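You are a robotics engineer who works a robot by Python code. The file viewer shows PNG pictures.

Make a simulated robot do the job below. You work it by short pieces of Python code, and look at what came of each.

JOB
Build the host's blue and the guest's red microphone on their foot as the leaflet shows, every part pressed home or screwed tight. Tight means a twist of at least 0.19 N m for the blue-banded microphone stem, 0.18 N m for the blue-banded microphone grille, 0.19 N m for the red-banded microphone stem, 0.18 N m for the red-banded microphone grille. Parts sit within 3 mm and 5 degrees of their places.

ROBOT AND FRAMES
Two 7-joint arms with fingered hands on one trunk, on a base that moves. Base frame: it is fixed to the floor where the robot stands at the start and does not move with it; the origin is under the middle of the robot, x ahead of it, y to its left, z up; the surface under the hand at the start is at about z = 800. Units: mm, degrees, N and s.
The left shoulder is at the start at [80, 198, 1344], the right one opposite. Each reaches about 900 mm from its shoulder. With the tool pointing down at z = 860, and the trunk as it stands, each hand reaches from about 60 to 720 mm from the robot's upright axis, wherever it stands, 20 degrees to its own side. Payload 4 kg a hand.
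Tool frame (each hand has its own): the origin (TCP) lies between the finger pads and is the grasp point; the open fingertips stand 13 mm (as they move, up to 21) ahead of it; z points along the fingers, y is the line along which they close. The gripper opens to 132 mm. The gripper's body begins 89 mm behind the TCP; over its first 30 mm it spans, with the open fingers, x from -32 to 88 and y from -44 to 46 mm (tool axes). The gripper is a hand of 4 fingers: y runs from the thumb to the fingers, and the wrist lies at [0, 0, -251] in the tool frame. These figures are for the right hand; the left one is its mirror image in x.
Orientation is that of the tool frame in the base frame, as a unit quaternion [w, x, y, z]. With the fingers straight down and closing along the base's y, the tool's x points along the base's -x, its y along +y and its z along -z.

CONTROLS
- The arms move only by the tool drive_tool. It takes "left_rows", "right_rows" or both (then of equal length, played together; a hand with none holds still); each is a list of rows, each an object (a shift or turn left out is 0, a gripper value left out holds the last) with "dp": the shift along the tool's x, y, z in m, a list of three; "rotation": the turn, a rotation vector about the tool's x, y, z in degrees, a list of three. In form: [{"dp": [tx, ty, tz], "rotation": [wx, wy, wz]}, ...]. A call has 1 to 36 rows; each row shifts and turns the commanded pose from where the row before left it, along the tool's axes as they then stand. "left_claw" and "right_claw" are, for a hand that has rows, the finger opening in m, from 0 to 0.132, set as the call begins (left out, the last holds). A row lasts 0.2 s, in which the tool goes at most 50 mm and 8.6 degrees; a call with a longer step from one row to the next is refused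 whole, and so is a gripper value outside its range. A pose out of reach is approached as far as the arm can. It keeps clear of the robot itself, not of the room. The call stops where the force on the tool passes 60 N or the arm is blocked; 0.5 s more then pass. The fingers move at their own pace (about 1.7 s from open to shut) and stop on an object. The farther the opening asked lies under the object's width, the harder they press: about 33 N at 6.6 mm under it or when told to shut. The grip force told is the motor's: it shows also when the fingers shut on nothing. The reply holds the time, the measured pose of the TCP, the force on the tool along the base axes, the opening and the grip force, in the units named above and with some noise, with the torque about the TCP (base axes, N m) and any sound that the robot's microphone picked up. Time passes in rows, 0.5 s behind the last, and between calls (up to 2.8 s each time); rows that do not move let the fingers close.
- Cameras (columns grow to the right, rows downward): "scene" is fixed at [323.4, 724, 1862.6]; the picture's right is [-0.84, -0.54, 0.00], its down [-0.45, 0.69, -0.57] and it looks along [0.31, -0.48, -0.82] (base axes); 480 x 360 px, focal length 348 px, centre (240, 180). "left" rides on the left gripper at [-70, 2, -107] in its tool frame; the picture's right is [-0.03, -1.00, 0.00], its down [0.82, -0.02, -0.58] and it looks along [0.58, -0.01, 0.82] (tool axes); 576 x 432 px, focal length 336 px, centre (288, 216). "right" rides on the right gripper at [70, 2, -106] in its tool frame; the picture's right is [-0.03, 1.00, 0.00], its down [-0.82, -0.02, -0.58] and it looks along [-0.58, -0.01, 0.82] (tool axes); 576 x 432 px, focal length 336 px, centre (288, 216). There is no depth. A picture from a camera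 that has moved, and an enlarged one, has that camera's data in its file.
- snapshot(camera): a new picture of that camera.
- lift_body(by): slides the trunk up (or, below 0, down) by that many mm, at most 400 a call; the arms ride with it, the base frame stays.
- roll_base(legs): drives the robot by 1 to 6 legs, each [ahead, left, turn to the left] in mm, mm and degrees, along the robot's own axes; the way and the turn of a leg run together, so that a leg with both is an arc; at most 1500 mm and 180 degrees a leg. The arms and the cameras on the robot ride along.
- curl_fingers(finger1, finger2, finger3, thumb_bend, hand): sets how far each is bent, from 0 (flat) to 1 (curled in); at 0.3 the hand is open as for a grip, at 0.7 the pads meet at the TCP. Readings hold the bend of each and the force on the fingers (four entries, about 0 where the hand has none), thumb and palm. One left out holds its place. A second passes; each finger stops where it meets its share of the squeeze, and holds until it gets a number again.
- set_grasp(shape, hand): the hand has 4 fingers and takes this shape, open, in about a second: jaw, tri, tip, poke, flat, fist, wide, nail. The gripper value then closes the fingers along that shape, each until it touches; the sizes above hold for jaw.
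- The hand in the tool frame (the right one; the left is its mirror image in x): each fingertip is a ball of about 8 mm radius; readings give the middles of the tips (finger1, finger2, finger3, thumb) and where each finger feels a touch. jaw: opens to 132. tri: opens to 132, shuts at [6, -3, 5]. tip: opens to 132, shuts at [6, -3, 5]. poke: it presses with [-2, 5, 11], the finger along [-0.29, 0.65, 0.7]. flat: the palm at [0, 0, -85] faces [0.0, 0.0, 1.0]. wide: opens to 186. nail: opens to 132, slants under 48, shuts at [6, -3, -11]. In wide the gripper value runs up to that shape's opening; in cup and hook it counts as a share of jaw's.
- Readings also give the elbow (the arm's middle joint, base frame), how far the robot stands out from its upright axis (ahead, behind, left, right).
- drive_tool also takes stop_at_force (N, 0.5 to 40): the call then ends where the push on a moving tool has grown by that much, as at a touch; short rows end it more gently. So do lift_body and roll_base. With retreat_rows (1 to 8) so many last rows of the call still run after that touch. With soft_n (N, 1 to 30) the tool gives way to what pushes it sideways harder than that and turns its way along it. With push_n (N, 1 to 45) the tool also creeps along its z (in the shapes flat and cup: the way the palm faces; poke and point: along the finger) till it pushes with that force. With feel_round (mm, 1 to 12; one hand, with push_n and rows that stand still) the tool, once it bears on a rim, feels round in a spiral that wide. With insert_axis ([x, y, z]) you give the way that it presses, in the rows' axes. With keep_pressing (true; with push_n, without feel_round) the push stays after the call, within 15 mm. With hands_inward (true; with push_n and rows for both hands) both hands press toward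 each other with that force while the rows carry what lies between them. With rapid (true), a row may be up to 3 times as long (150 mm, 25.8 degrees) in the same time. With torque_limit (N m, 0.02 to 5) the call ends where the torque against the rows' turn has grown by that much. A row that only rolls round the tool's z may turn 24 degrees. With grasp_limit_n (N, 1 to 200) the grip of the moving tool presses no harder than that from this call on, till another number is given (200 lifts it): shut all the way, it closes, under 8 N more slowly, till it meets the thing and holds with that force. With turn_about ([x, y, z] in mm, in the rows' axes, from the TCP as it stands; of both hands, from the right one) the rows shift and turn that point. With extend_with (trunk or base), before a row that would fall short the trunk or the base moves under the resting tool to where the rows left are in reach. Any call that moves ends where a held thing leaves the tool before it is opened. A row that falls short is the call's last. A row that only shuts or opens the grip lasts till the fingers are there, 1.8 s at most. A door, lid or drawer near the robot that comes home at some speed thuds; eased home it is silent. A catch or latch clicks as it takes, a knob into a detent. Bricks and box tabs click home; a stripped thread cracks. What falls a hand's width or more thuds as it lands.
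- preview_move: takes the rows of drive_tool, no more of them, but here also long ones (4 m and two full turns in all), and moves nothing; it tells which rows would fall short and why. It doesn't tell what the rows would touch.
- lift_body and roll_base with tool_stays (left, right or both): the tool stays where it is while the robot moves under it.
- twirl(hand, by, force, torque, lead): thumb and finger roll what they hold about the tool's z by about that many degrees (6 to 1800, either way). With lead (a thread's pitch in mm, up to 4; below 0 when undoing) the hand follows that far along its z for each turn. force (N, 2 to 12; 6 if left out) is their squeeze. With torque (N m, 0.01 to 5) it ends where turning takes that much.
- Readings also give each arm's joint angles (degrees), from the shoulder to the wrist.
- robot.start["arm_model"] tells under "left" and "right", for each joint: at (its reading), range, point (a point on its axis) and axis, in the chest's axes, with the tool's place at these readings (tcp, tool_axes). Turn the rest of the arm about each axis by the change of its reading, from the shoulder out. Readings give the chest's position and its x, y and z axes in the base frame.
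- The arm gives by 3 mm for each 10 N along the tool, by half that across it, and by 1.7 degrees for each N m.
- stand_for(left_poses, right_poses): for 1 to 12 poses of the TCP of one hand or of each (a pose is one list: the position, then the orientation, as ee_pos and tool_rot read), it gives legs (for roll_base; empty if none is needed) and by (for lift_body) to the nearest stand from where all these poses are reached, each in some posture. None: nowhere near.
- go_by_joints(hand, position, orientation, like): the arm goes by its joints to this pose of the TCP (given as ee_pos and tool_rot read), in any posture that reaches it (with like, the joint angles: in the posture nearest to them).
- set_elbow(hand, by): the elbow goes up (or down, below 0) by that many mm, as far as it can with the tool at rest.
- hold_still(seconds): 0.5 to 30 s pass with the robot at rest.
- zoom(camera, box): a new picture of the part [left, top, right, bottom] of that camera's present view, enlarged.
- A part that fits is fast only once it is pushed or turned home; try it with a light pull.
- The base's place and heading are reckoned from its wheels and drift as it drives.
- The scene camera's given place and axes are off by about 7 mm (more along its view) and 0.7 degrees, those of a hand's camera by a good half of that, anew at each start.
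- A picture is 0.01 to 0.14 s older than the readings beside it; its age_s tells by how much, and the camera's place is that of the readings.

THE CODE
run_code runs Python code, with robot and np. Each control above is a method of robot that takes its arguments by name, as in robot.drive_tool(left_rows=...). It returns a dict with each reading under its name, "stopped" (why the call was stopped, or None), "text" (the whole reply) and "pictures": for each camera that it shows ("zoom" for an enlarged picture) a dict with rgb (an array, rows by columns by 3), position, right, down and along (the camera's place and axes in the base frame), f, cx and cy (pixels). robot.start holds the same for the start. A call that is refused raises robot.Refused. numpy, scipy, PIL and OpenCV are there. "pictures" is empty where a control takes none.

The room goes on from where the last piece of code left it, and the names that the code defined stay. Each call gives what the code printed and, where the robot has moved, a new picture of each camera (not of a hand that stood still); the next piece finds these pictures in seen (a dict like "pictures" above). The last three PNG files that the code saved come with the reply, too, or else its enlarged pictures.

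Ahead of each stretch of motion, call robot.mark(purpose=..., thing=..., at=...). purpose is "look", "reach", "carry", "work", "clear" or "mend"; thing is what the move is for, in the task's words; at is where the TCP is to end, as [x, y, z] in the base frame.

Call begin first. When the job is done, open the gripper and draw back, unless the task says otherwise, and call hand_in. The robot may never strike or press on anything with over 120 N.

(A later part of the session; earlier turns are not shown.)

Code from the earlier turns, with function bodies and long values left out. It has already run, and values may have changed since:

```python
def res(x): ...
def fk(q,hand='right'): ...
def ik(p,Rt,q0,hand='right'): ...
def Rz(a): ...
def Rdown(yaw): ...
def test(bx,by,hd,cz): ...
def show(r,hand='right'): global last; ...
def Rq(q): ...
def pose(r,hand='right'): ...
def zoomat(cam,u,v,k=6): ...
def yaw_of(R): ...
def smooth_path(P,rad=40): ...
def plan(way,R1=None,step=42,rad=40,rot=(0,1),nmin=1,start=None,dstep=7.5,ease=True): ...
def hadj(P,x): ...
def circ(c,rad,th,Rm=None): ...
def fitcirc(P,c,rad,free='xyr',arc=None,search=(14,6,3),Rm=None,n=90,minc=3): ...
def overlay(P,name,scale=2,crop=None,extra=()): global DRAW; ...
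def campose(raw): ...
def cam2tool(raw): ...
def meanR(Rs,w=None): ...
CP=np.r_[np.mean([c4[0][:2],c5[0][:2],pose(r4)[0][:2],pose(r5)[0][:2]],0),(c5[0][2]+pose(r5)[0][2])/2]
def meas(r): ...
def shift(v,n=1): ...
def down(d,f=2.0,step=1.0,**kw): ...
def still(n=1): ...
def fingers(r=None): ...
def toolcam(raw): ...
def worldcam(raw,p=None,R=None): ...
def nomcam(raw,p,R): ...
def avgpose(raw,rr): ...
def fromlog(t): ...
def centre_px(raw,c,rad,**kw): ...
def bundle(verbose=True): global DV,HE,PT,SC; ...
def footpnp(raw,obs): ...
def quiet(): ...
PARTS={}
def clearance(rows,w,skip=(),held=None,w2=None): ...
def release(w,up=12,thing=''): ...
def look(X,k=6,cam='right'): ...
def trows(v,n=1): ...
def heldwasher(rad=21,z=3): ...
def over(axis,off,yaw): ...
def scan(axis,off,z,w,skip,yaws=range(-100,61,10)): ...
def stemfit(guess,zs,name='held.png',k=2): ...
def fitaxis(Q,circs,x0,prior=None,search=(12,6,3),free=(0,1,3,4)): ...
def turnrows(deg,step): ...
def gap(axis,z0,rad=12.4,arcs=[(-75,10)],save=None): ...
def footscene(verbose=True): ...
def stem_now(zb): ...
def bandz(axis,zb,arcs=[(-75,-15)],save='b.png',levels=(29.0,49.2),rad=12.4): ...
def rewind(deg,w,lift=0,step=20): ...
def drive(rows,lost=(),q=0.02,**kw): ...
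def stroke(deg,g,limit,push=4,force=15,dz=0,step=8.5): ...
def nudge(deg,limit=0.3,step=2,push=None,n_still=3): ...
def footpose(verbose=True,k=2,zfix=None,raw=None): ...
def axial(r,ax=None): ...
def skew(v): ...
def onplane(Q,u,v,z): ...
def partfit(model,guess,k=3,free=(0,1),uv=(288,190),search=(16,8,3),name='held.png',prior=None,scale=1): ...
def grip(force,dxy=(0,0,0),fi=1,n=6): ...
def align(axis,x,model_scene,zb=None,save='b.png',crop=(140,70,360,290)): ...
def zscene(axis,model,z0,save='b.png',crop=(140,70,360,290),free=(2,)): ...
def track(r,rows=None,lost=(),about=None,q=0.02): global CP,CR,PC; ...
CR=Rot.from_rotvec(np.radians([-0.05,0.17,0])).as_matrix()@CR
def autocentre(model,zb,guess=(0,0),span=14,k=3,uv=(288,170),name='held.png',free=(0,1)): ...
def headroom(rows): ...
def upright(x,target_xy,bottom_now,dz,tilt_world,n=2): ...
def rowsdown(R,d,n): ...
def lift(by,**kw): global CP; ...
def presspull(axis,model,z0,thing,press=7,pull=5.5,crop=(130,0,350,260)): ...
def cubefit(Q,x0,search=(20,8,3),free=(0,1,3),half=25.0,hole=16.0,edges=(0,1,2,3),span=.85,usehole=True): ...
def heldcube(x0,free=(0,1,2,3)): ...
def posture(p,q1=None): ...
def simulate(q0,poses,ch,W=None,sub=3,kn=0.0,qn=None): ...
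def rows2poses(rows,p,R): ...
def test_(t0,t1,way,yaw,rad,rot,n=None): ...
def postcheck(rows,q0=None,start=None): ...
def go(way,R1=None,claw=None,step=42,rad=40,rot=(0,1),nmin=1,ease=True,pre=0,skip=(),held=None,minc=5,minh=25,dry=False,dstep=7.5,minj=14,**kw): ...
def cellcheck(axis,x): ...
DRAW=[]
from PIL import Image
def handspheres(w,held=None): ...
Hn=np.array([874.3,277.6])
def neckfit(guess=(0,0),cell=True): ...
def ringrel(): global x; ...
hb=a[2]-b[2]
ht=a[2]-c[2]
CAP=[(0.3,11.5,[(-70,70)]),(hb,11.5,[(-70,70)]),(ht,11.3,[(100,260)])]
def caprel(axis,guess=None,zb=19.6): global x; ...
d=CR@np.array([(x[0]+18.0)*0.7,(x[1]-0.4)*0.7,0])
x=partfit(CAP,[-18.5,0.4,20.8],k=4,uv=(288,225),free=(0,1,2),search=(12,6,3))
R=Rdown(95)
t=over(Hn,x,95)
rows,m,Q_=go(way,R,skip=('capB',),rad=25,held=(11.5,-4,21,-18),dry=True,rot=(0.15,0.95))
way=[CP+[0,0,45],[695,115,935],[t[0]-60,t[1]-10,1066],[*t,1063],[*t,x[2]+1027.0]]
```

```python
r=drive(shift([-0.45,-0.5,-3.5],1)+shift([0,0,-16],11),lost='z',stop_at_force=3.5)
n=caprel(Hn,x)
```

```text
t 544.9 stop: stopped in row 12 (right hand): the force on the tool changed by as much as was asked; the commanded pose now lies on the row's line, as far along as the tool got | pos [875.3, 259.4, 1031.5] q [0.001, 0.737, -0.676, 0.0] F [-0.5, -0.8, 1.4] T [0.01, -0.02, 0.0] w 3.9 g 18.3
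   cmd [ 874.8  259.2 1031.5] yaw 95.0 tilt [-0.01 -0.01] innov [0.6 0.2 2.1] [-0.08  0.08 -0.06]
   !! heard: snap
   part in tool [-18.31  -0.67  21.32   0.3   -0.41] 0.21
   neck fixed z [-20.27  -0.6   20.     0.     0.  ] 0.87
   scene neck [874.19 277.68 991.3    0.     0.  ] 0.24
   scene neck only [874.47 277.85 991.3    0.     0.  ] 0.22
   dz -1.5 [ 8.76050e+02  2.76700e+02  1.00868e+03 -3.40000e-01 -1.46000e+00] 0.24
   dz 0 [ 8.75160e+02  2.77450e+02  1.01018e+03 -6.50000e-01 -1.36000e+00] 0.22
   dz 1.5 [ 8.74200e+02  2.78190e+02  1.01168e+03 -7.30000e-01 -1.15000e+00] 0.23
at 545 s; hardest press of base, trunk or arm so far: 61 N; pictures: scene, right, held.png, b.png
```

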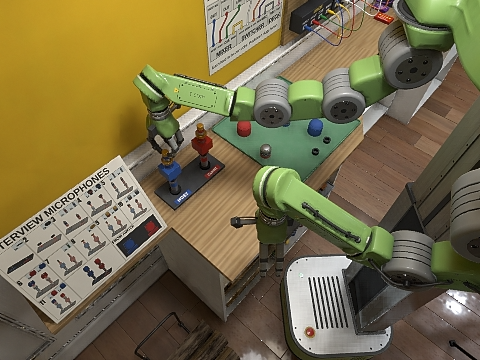

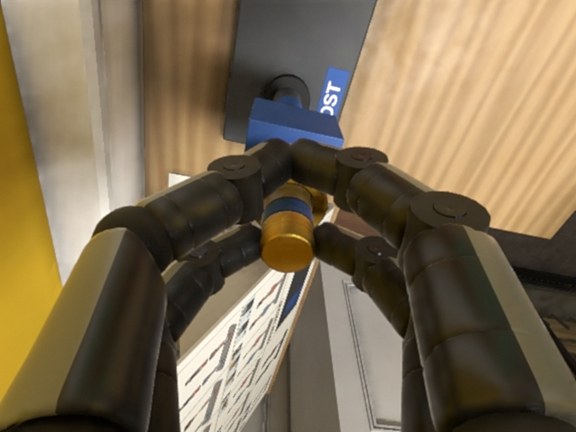

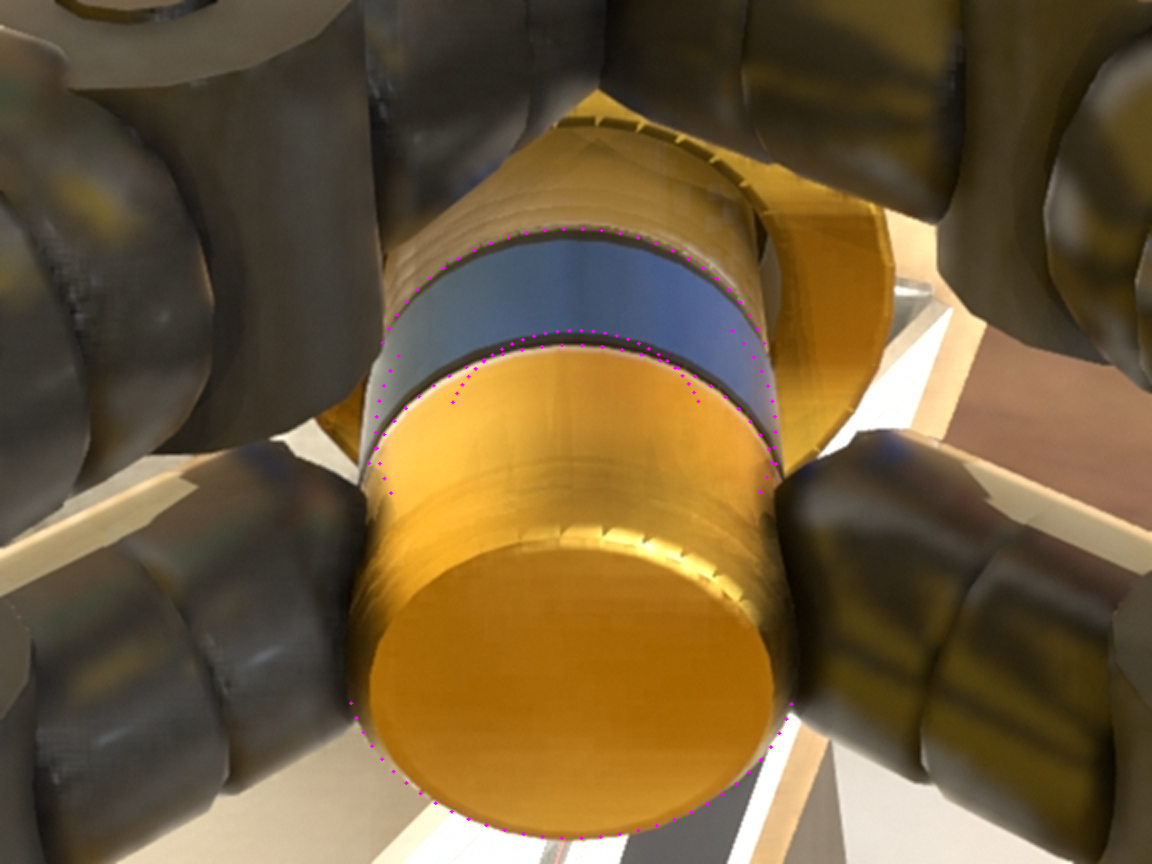

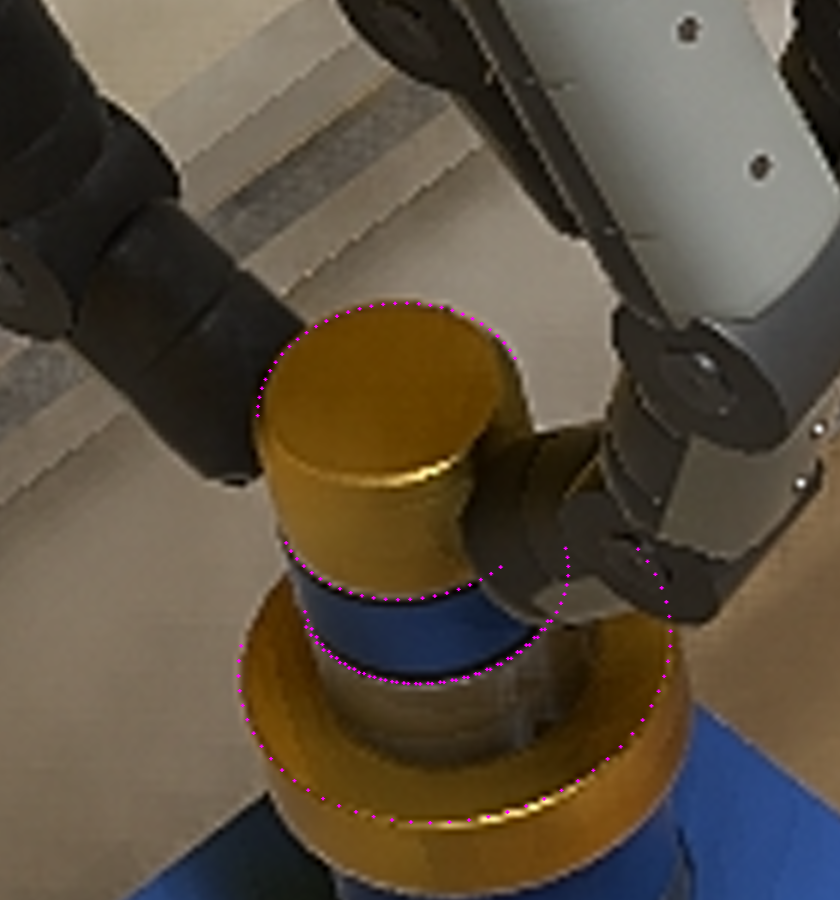

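```python
robot.mark(purpose='work',thing='blue capsule',at=CP.round(1).tolist())
CAPS=[(0.3,11.5,[(-80,50)]),(hb,11.5,[(-80,30)]),(ht,11.3,[(100,260)])]
r=drive(still(5),lost='z',push_n=9); F=r['right_ft_force'][2]
print(zscene(Hn,CAPS,1011.3,save=None))
r=drive(shift([0,0,0.6*F+2.0],3)+still(3))
print(r.get('right_mean force'))
print(zscene(Hn,CAPS,1011.3,crop=(170,100,310,250)))
```

```text
t 546.0 stop: None | pos [875.3, 259.0, 1030.8] q [-0.002, 0.737, -0.676, 0.001] F [0.0, -2.0, 10.2] T [0.18, 0.04, 0.04] w 4.2 g 18.3
   cmd [ 874.8  259.3 1024.7] yaw 95.0 tilt [-0.   -0.01] innov [ 0.5  0.3 -6.8] [-0.44 -0.37 -0.18]
(array([ 874.3 ,  277.6 , 1011.05,    0.  ,    0.  ]), 0.2)
t 547.3 stop: None | pos [875.0, 259.5, 1033.5] q [0.0, 0.737, -0.675, 0.001] F [-0.4, 0.3, -3.1] T [-0.05, 0.0, 0.03] w 3.8 g 17.7
   cmd [ 874.8  259.3 1033.2] yaw 95.0 tilt [-0.   -0.01] innov [0.3 0.2 2.6] [-0.06 -0.09  0.03]
[-0.92, -0.2, -2.81]
(array([ 874.3 ,  277.6 , 1010.93,    0.  ,    0.  ]), 0.24)
at 547 s; hardest press of base, trunk or arm so far: 61 N; pictures: scene, b.png
```

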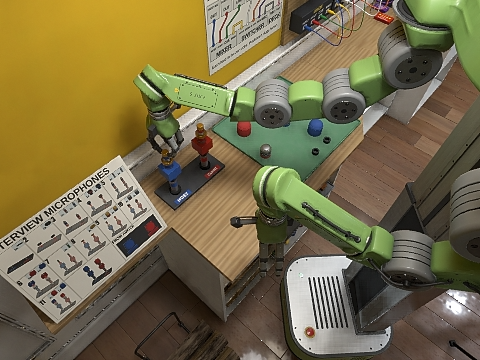

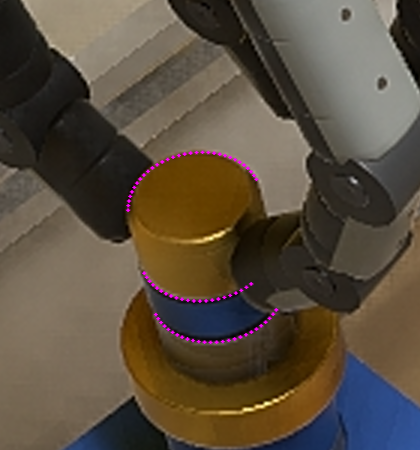

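```python
robot.mark(purpose='clear',thing='blue capsule',at=(CP+[0,0,35]).round(1).tolist())
r=drive(still(2),right_claw=0.046)
PARTS['H'][3]=1036.5
gB=np.array(PARTS['grilleB'][:2])
scan(gB,(0,0),840,52,('grilleB',),range(-30,211,30))
for yw in(95,140):
    R=Rdown(yw)
    way=[CP+[0,0,45],[790,90,1075],[730,-150,960],[*gB,915],[*gB,888]]
    rows,m,Q_=go(way,R,claw=52,rad=40,dry=True,rot=(0.08,0.9)); print(len(rows),m.round(0))
    R2=Rdown(220)
    rows2=plan([[*gB,840]],R,start=(np.r_[gB,888],R),step=12)+plan([[*gB,920],[740,-100,1000],[790,130,1095],[*Hn,1095],[*Hn,1076]],R2,start=(np.r_[gB,840],R),rad=40,rot=(0.15,.95))
    m2,Q2=postcheck(rows2,q0=Q_[-1],start=(np.r_[gB,888],R)); print(m2.round(0))
P=look([690,-50,835],6,'scene'); overlay(P,'b.png',5,crop=(170,100,310,260))
```

```text
t 548.5 stop: None | pos [875.4, 259.6, 1033.2] q [-0.001, 0.737, -0.676, 0.0] F [1.3, 0.3, -0.5] T [-0.02, -0.01, -0.01] w 46.2 g 0.0
   cmd [ 874.8  259.3 1033.2] yaw 95.0 tilt [-0.   -0.01] innov [0.6 0.3 0. ] [ 0.1  -0.08 -0.06]
[(-30, 45, 'foamB'), (0, 68, 'foamB'), (30, 62, 'foamB'), (60, 41, 'foamB'), (90, 36, 'foamB'), (120, 35, 'foamB'), (150, 45, 'foamB'), (180, 68, 'foamB'), (210, 62, 'foamB')]
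   clearance [('H', 10.8, 0), ('grilleB', 18.8, 16), ('Hr', 24.2, 0), ('G', 25.0, 5)]
   headroom 71 far 593
   J3x min 39.0 at 9 | j3 max 74.0 j6 max 159.0 j7 -81.0 -26.0 end [ 70.  -8.  47.  57. 140. 119. -79.]
17 [99. 99. 99. 99. 99. 99. 99. 99. 40. 39. 41. 46. 52. 58. 65. 69. 99.]
   J3x min 30.0 at 16 | j3 max 86.0 j6 max 150.0 j7 -150.0 -74.0 end [   6.   42.   41.   19.  135.  126. -146.]
[99. 99. 99. 99. 99. 99. 99. 99. 69. 65. 59. 53. 46. 40. 35. 32. 30. 30.
 33. 99. 99. 99. 99. 99. 99. 99. 99. 99. 99.]
   clearance [('H', 10.8, 0), ('grilleB', 18.8, 16), ('Hr', 24.2, 0), ('G', 25.7, 5)]
   headroom 71 far 593
   J3x min 34.0 at 9 | j3 max 77.0 j6 max 156.0 j7 -123.0 -26.0 end [  70.  -11.   57.   47.  142.  114. -122.]
17 [99. 99. 99. 99. 99. 99. 99. 99. 36. 34. 35. 40. 46. 53. 61. 66. 67.]
   J3x min 25.0 at 14 | j3 max 89.0 j6 max 148.0 j7 -151.0 -117.0 end [   6.   42.   40.   19.  135.  127. -146.]
[67. 68. 68. 69. 99. 99. 70. 67. 63. 56. 48. 40. 33. 27. 25. 26. 32. 99.
 99. 99. 99. 99. 99. 99. 99.]
at 549 s; hardest press of base, trunk or arm so far: 61 N; pictures: scene, right, b.png
```

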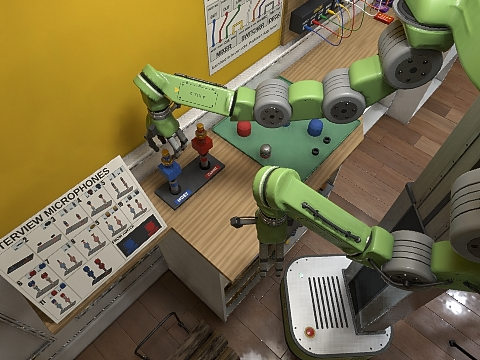

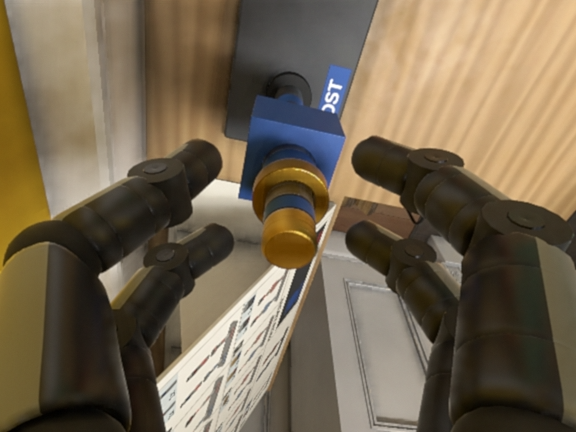

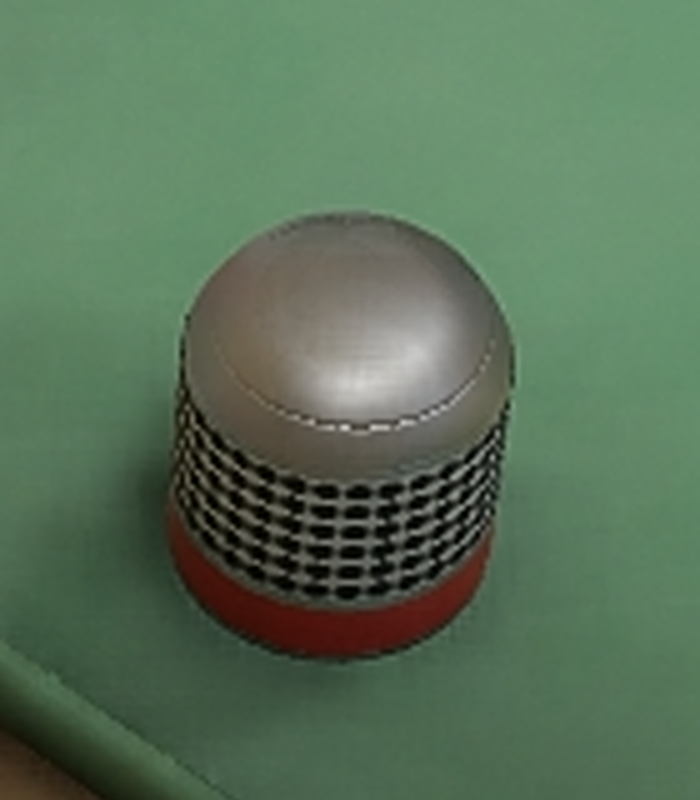

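```python
yw=125; R=Rdown(yw)
robot.mark(purpose='reach',thing='blue-banded grille',at=[*gB.round(1),840])
way=[CP+[0,0,45],[790,90,1075],[730,-150,960],[*gB,915],[*gB,886]]
r=go(way,R,claw=52,rad=40,rot=(0.08,0.9))
GR=[(0.3,21,[(-75,75)]),(10,21,[(-70,70)])]
x=autocentre(GR,CP[2]-806.7,guess=(0,0),span=5,k=3,uv=(288,160)); Image.open('held.png').resize((1152,864),Image.LANCZOS).save('held.png')
```

```text
clearance [('H', 10.8, 0), ('grilleB', 17.3, 16), ('Hr', 24.2, 0), ('G', 25.8, 5)]
   headroom 71 far 593
   J3x min 36.0 at 9 | j3 max 76.0 j6 max 157.0 j7 -109.0 -26.0 end [  70.  -10.   54.   50.  142.  115. -107.]
t 552.4 stop: None | pos [705.5, -244.4, 886.2] q [0.0, 0.886, -0.463, -0.001] F [0.2, -0.3, -0.9] T [0.02, -0.01, 0.01] w 51.4 g 0.1
   cmd [ 706.7 -243.8  886.2] yaw 125.0 tilt [-0.01 -0.  ] innov [-1.5 -0.7  0.2] [ 0.05  0.1  -0.18]
   part in tool [-5.2  -2.23 79.46  0.    0.  ] 0.6
at 552 s; hardest press of base, trunk or arm so far: 61 N; pictures: scene, right, held.png
```

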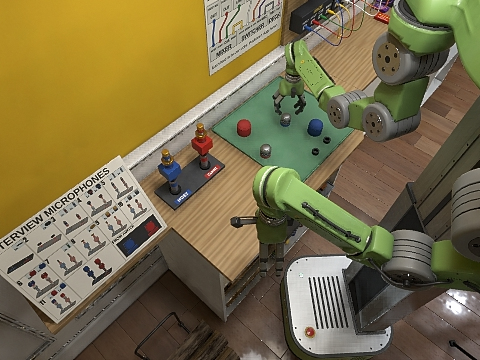

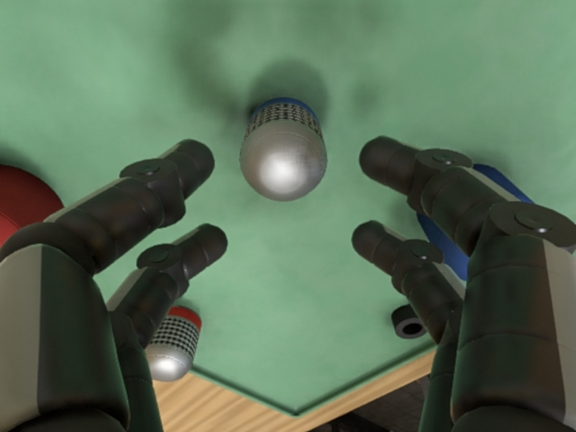

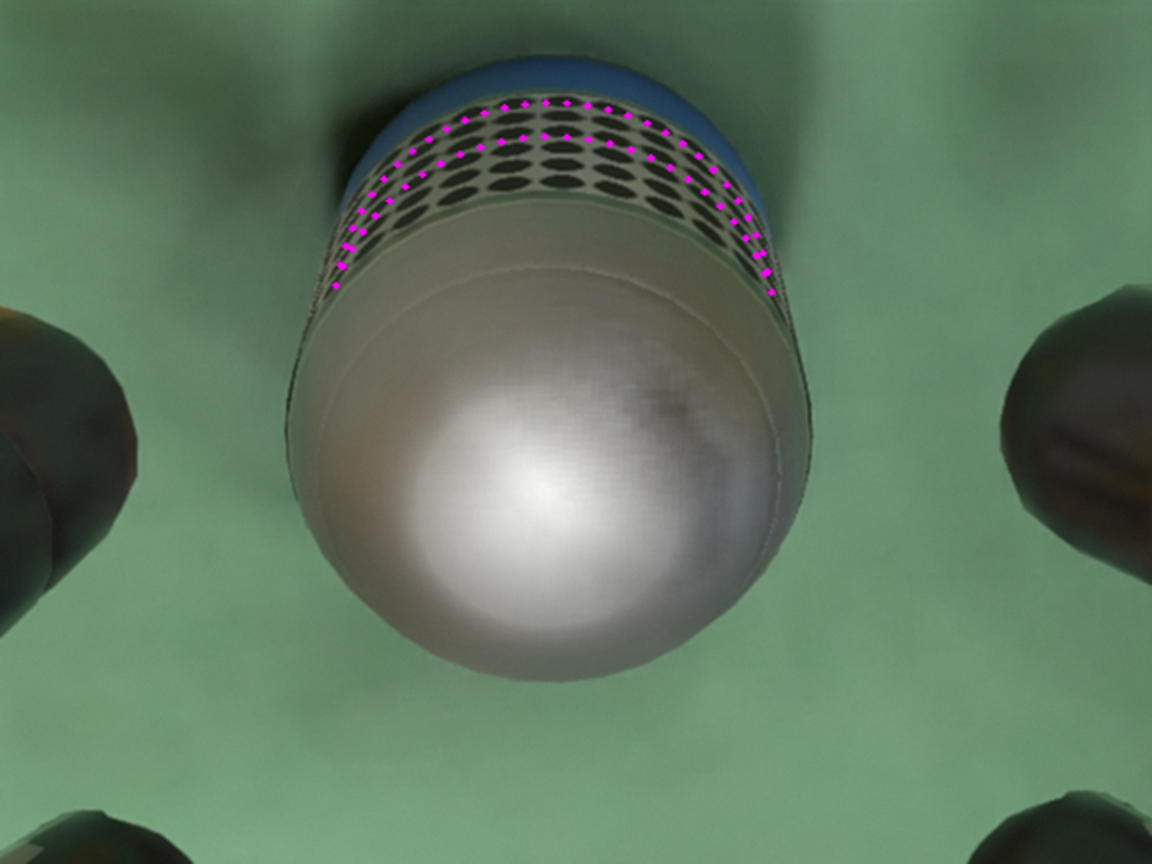

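```python
Q=DRAW[-1][0]; DRAW.pop()
a,e=fitaxis(Q,[(0.3,21,[(-70,70)])],[-0.3,-2.2,79.46,0,0,-1],search=(6,3,2),free=(0,1)); print(a,e)
b,e=fitaxis(Q,[(0,21,[(-60,60)])],[a[0],a[1],a[2]-11,0,0,-1],search=(4,2),free=(2,)); print('band',a[2]-b[2],e)
for h0,rr,arc in((45,21,[(85,100),(-100,-85)]),(53,16,[(130,230)])):
    c,e=fitcirc(Q,[a[0],a[1],a[2]-h0],rr,free='r',arc=arc,search=(14,6,3)); print(h0,c,e)
overlay(Q,'held.png',2)
P=look([*gB,835],6,'scene')
s,e=fitaxis(P,[(0.3,21,[(-70,70)]),(11,21,[(-70,70)])],[*gB,806.7,0,0,1],search=(4,2),free=(0,1)); print(s,e)
print('hand->world',CP+CR@a[:3])
overlay(P,'b.png',5,crop=(170,100,310,260))
```

```text
[-0.95264427 -2.26270265 79.46        0.          0.        ] 0.1427623822552517
band 12.5177353192136 0.5339333176664691
45 [-0.95264427 -2.26270265 34.46       19.34426682] 1.3894335044338078
53 [-0.95264427 -2.26270265 26.46       16.5299985 ] 0.7847359604827584
[ 706.17819776 -241.52664592  806.7           0.            0.        ] 0.2504074031735981
hand->world [ 707.96315488 -241.70966165  806.69932042]
at 552 s; hardest press of base, trunk or arm so far: 61 N; pictures: held.png, b.png
```

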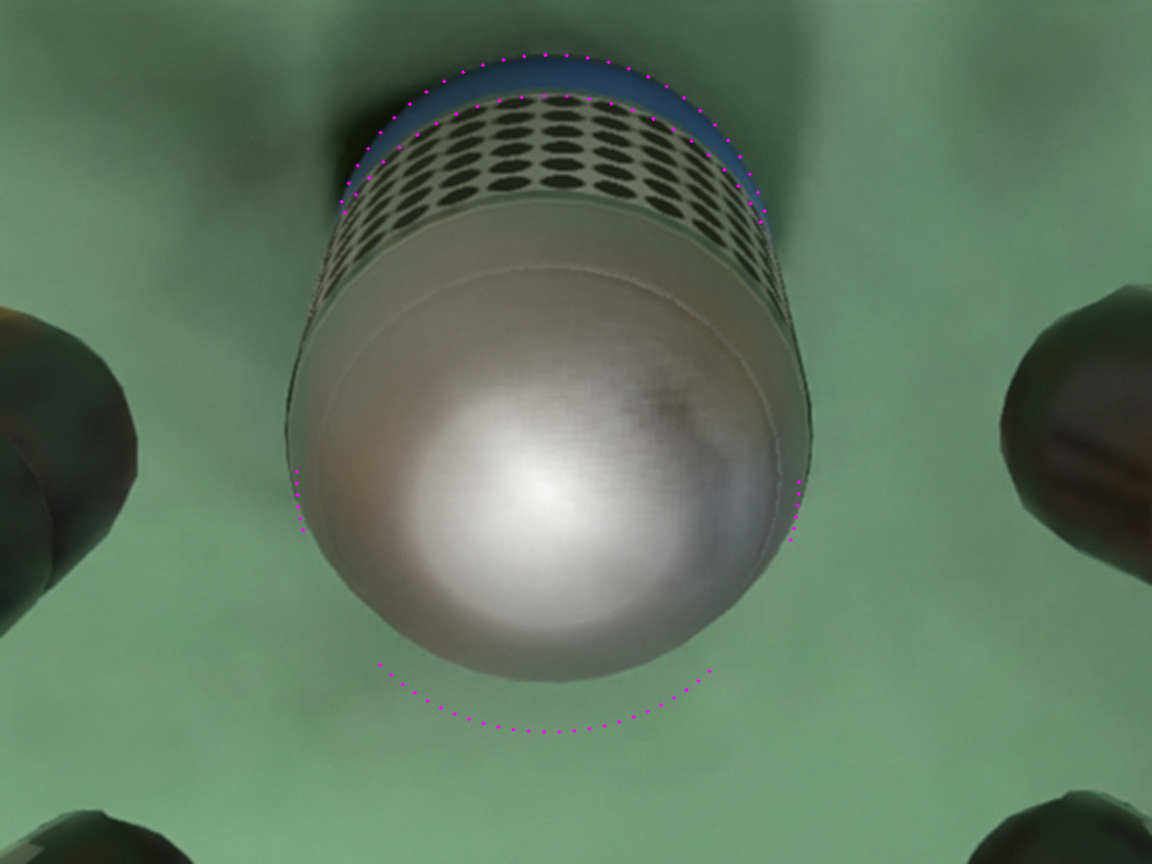

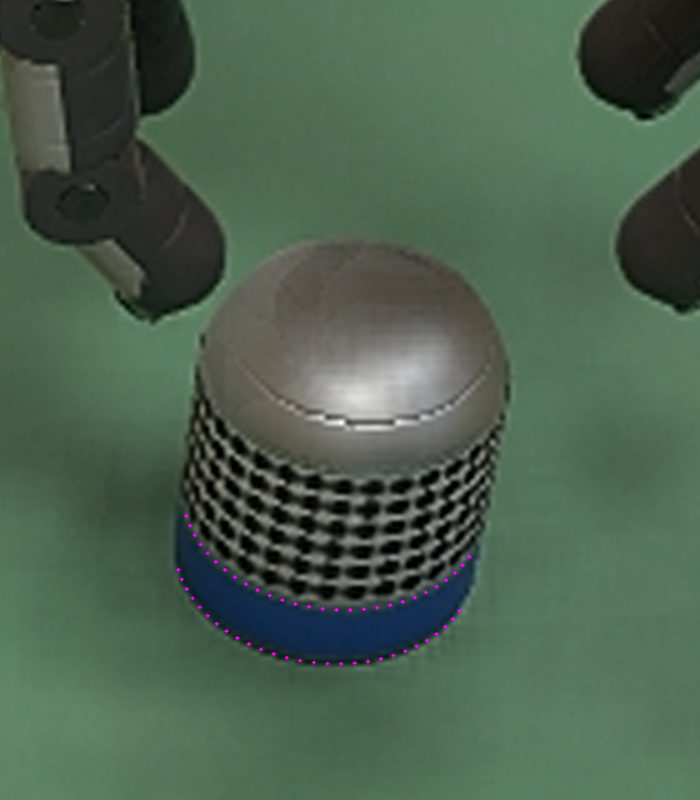

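```python
d=CR@np.array([(a[0]+0.2)*0.7,a[1]*0.8,0])
r=go([np.r_[CP[:2]+d[:2],868],np.r_[CP[:2]+d[:2],836]],Rdown(yw),step=18,rad=5,skip=('grilleB',),nmin=4)
GR=[(0.3,21,[(-65,65)]),(11,21,[(-60,60)])]
x=partfit(GR[:1],[-0.2,0,CP[2]-806.7],k=3,uv=(288,195),free=(0,1),search=(8,4,2),scale=2)
```

```text
clearance [('foamB', 31.2, 3), ('foamR', 82.9, 3), ('cellA', 120.7, 3), ('grilleR', 123.4, 3)]
   headroom 244 far 530
   J3x min 68.0 at 0 | j3 max 54.0 j6 max 114.0 j7 -106.0 -102.0 end [  69.   -7.   46.   47.  147.  105. -102.]
t 553.5 stop: None | pos [707.6, -242.7, 836.6] q [-0.001, 0.886, -0.464, -0.001] F [0.0, -1.0, 0.4] T [-0.02, -0.02, 0.0] w 51.4 g 0.1
   cmd [ 707.8 -242.3  836.3] yaw 125.0 tilt [-0.    0.01] innov [-0.2 -0.4  0.6] [ 0.15  0.05 -0.28]
   part in tool [-0.8  -0.4  29.56  0.    0.  ] 0.19
at 553 s; hardest press of base, trunk or arm so far: 61 N; pictures: scene, right, held.png
```

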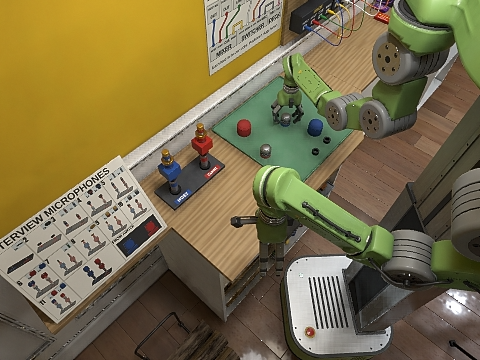

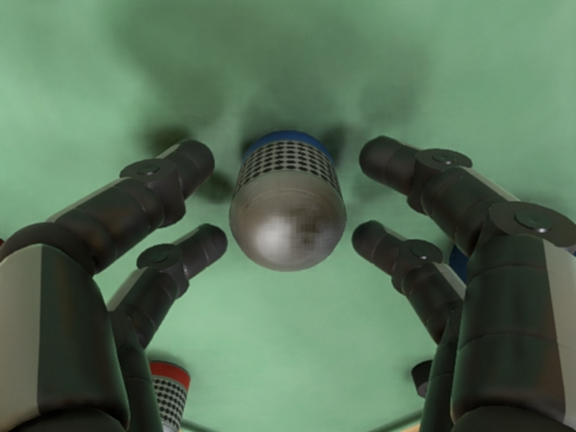

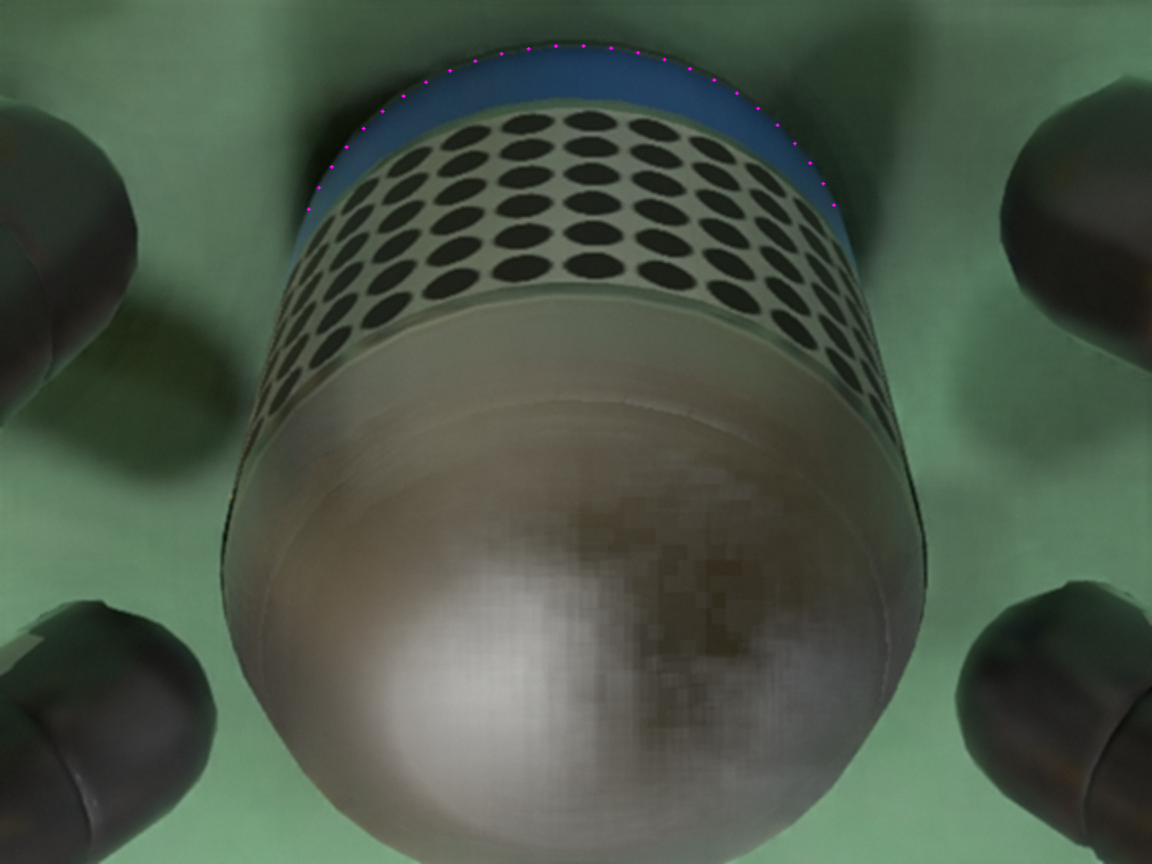

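```python
raw=zoomat('right',288,202,3); Q=toolcam(raw); x0=np.array([-0.6,-0.4,29.56])
mdl=[]
for h0,rr,arc,s_ in((0.6,21,[(-35,35)],3),(10.5,21,[(-35,35)],3),(34.5,21,[(-35,35)],3),(41.5,18.3,[(-50,50)],8),(43,17.5,[(140,220)],20)):
    b,e=fitaxis(Q,[(0,rr,arc)],[x0[0],x0[1],x0[2]-h0,0,0,-1],search=(s_,2),free=(2,)); print(h0,x0[2]-b[2],e); mdl.append((x0[2]-b[2],rr,arc))
b,e=fitcirc(Q,[x0[0],x0[1],x0[2]-33],21,free='yr',arc=[(72,88),(272,288)],search=(5,3)); print(b,e); mdl.append((33,b[3],[(72,88),(272,288)]))
GRH=mdl; overlay(Q,'a.png',2)
r=grip(14,[-0.3,0,0])
x=partfit(GRH,[-0.5,0,29],k=3,uv=(288,202),free=(0,1,2,3,4),prior=np.array([9,9,1,3,3.]),search=(5,3,2),scale=2)
```

```text
0.6 1.0055609733447675 0.19314867619289555
10.5 10.293429824182127 0.16674380131495153
34.5 35.15015916849599 0.9973456867222299
41.5 41.3553671739109 0.6260562723732698
43 43.82072269430439 0.04406492986370581
[-0.6        -0.32872542 -3.44       21.33080722] 0.5017770322191812
t 556.2 stop: None | pos [707.4, -242.8, 836.2] q [0.0, 0.886, -0.464, -0.001] F [-0.3, -0.4, 0.4] T [-0.03, 0.01, 0.0] w 22.1 g 14.1
   cmd [ 707.6 -242.1  836.3] yaw 125.0 tilt [-0.    0.01] innov [-0.2 -0.7 -0.1] [ 0.05  0.1  -0.27]
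   tips [[18.7, 16.7, 5.0], [-17.8, 18.0, 3.8], [-17.9, -19.0, 3.5], [19.1, -16.8, 3.2]] ff [12.3, 13.3, 12.3, 0.0, 13.5, 0.0] touch [[14.2, 12.7, 4.9], [-15.1, 13.7, 4.2], [-14.1, -15.5, 4.4], [15.2, -13.3, 4.2]]
   part in tool [-0.42 -0.85 28.02  0.03  1.27] 0.55
at 556 s; hardest press of base, trunk or arm so far: 61 N; pictures: scene, right, a.png, held.png
```

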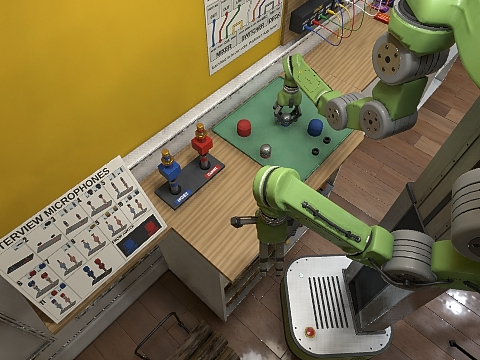

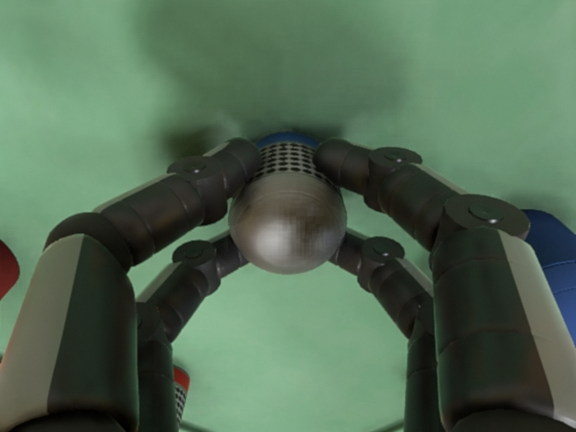

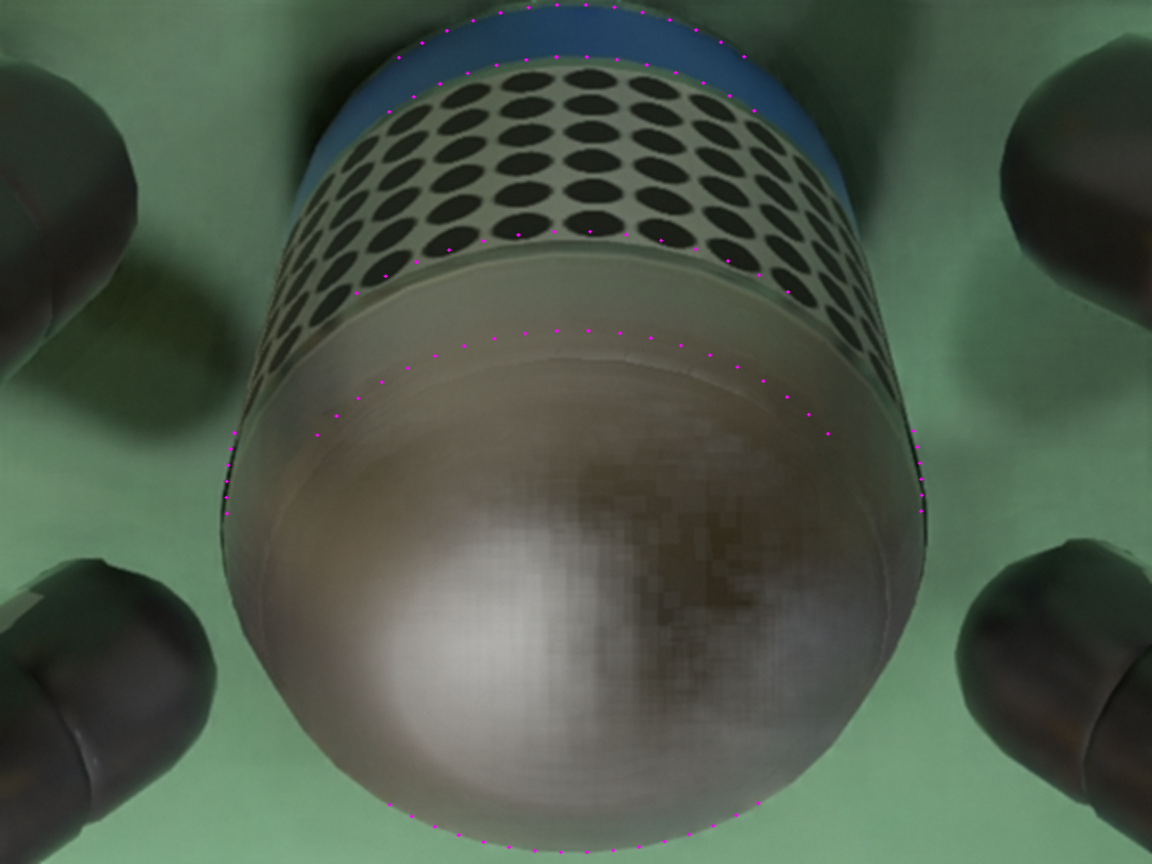

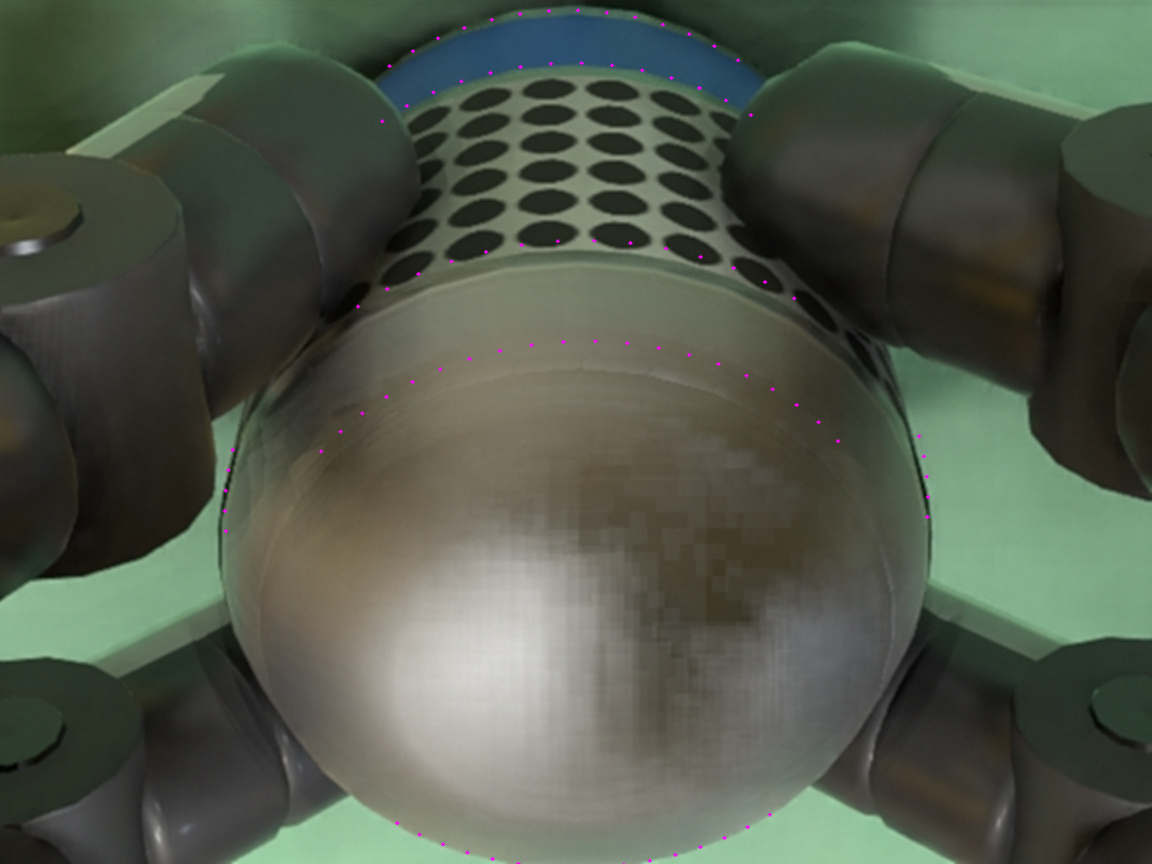

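```python
GRH=[GRH[0],GRH[1],(GRH[4][0],GRH[4][1],[(150,210)]),GRH[5]]
yw=205; R=Rdown(yw); t=over(Hn,x,yw)
robot.mark(purpose='carry',thing='blue-banded grille',at=[*t.round(1),1036])
way=[CP+[0,0,80],[735,-100,990],[780,140,1085],[*t,1088],[*t,1070]]
r=go(way,R,skip=('grilleB',),rad=35,held=(21,-25,28),rot=(0.15,0.92),minc=3)
del PARTS['grilleB']; fingers()
x=partfit(GRH,x,k=3,uv=(288,204),free=(0,1,2,3,4),prior=np.array([9,9,1,3,3.]),search=(5,3,2),scale=1)
P=look([*Hn,1035],6,'scene'); overlay(P,'b.png',4,crop=(140,70,340,280))
raw=zoomat('right',288,120,3); Image.fromarray(raw['rgb']).resize((1152,864),Image.LANCZOS).save('a.png')
```

```text
clearance [('H', 9.9, 18), ('foamB', 37.0, 0), ('G', 37.6, 14), ('Hr', 41.0, 18)]
   headroom 63 far 599
   J3x min 22.0 at 8 | j3 max 88.0 j6 max 147.0 j7 -138.0 -102.0 end [   6.   43.   38.   20.  136.  126. -130.]
t 561.2 stop: None | pos [876.0, 275.8, 1070.6] q [-0.001, 0.977, 0.214, 0.001] F [0.1, -0.7, -0.5] T [-0.01, -0.03, 0.02] w 22.1 g 13.9
   cmd [ 875.3  276.8 1070.3] yaw -155.0 tilt [0.   0.02] innov [ 1.  -1.2  0.6] [ 0.14 -0.09 -0.29]
   tips [[18.7, 15.7, 3.7], [-17.9, 17.4, 3.7], [-17.4, -17.9, 4.2], [19.1, -16.8, 3.2]] ff [14.5, 15.2, 15.2, 0.0, 16.0, 0.0] touch [[14.6, 13.0, 5.2], [-15.5, 13.8, 3.8], [-15.3, -14.9, 4.0], [15.9, -13.0, 4.5]]
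   part in tool [-6.800e-01 -4.300e-01  2.823e+01  4.300e-01 -2.000e-02] 0.12
at 561 s; hardest press of base, trunk or arm so far: 61 N; pictures: scene, right, held.png, b.png, a.png
```

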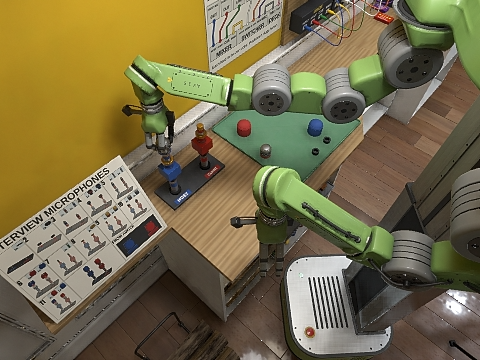

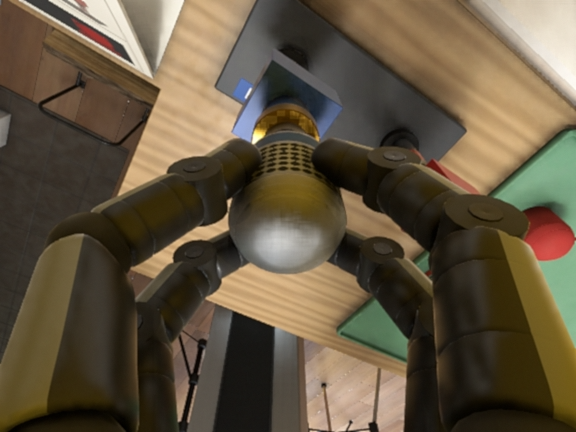

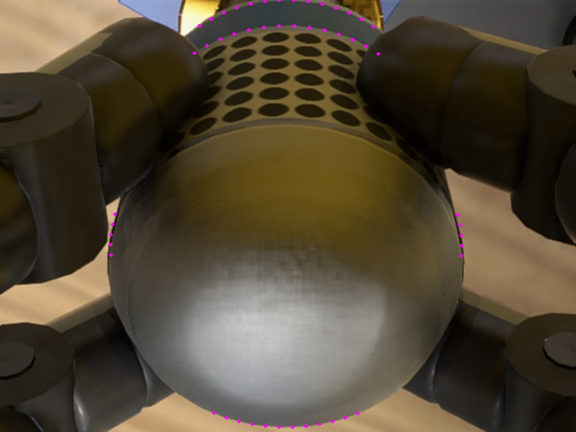

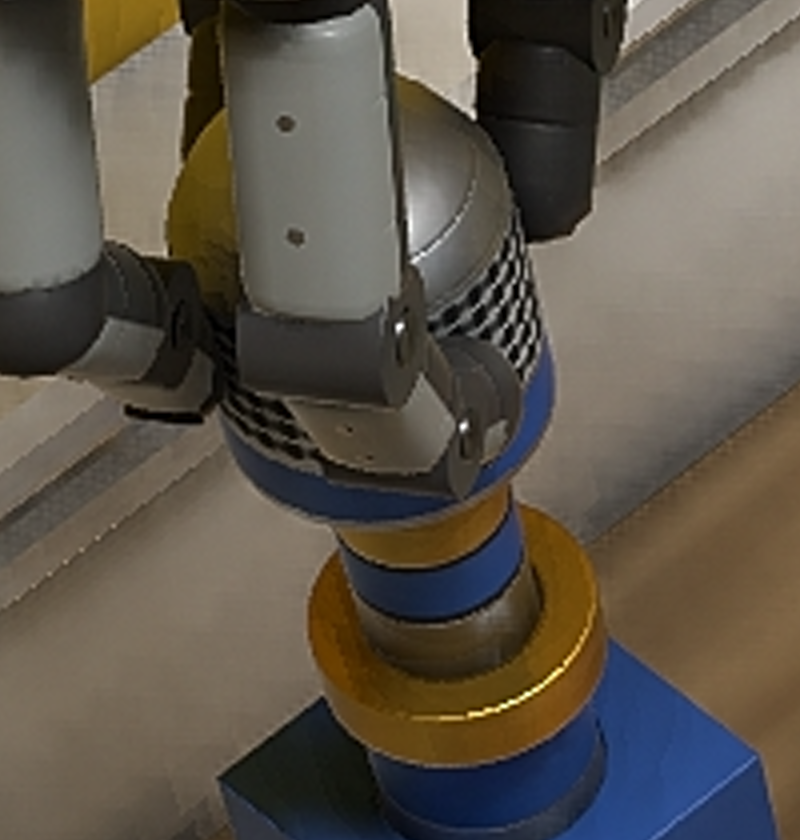

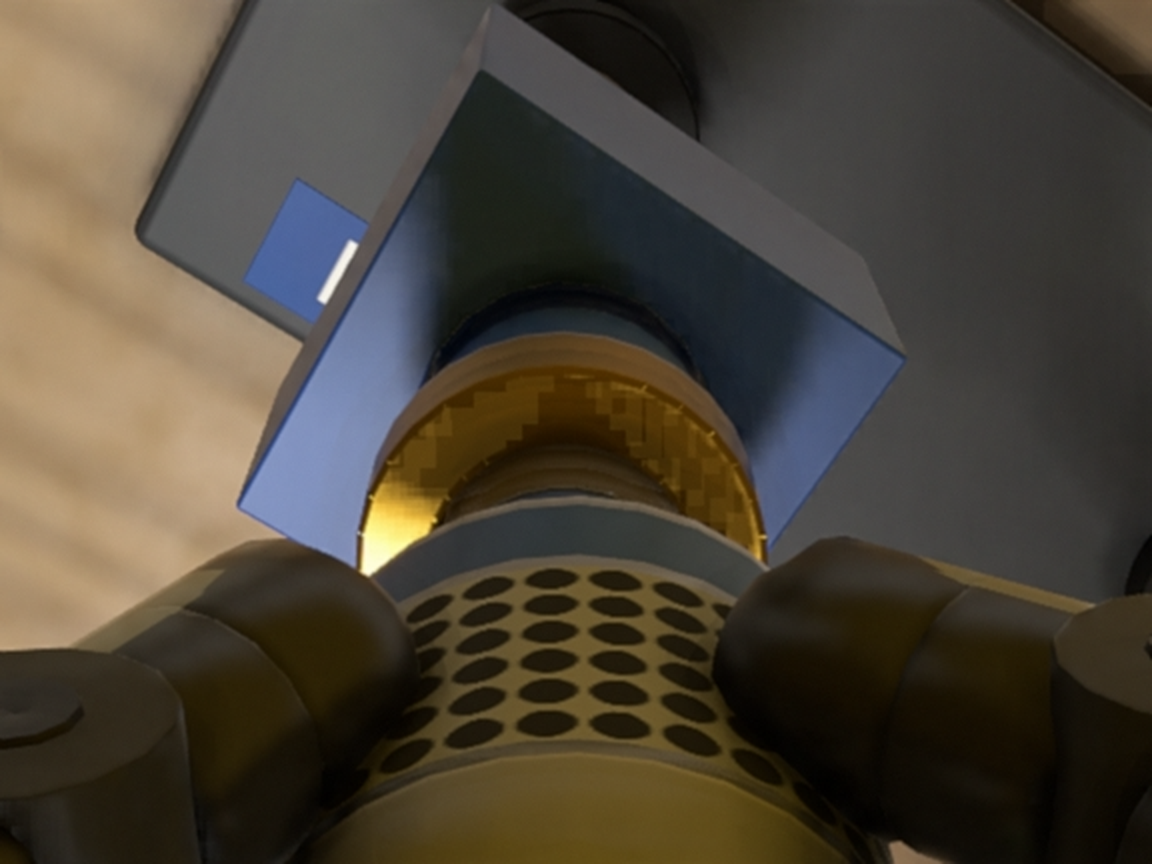

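```python
def grillerel(axis,x,show_caps=True):
    raw=zoomat('right',288,125,4); Q=toolcam(raw); zr=CP[2]-991.3
    n,e=fitaxis(Q,[(0.3,18.9,[(-65,65)]),(9.7,18.9,[(-90,90)])],[x[0],x[1],zr,0,0,-1],search=(14,6,3),free=(0,1)); print('   ring in tool',n.round(2),round(e,2)); overlay(Q,'a.png',2)
    P=look([*axis,1030],6,'scene')
    rg,e=fitaxis(P,[(0.3,18.9,[(-70,70)]),(9.7,18.9,[(85,115),(-115,-85)])],[*axis,991.3,0,0,1],search=(4,3,2),free=(0,1)); print('   scene ring',rg.round(2),round(e,2))
    if show_caps:
        c,e=fitaxis(P,[(0.3,11.5,[(-75,75)]),(hb,11.5,[(-75,75)])],[*axis,1011.2,0,0,1],search=(3,2),free=(0,1)); print('   scene caps',c.round(2),round(e,2))
    for dz in(-1.5,0,1.5):
        xs,e=fitaxis(P,[(0.3,21,[(-85,85)])],[*axis,CP[2]-x[2]+dz,0,0,1],search=(8,4,2),free=(0,1)); print('   dz',dz,xs.round(2),round(e,2))
        if dz: DRAW.pop()
    print('   hand: grille-ring world',(CR@np.r_[x[:2]-n[:2],0]).round(2))
    overlay(P,'b.png',5,crop=(160,90,330,270)); return n
n=grillerel(Hn,x)
```

```text
ring in tool [-2.06 -1.32 78.98  0.    0.  ] 0.27
   scene ring [872.98 278.15 991.3    0.     0.  ] 0.04
   scene caps [ 874.15  277.61 1011.2     0.      0.  ] 0.06
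   dz -1.5 [ 876.61  276.09 1040.55    0.      0.  ] 0.32
   dz 0 [ 875.68  276.91 1042.05    0.      0.  ] 0.32
   dz 1.5 [ 874.68  277.68 1043.55    0.      0.  ] 0.29
   hand: grille-ring world [ 1.62 -0.23  0.  ]
at 561 s; hardest press of base, trunk or arm so far: 61 N; pictures: a.png, b.png
```

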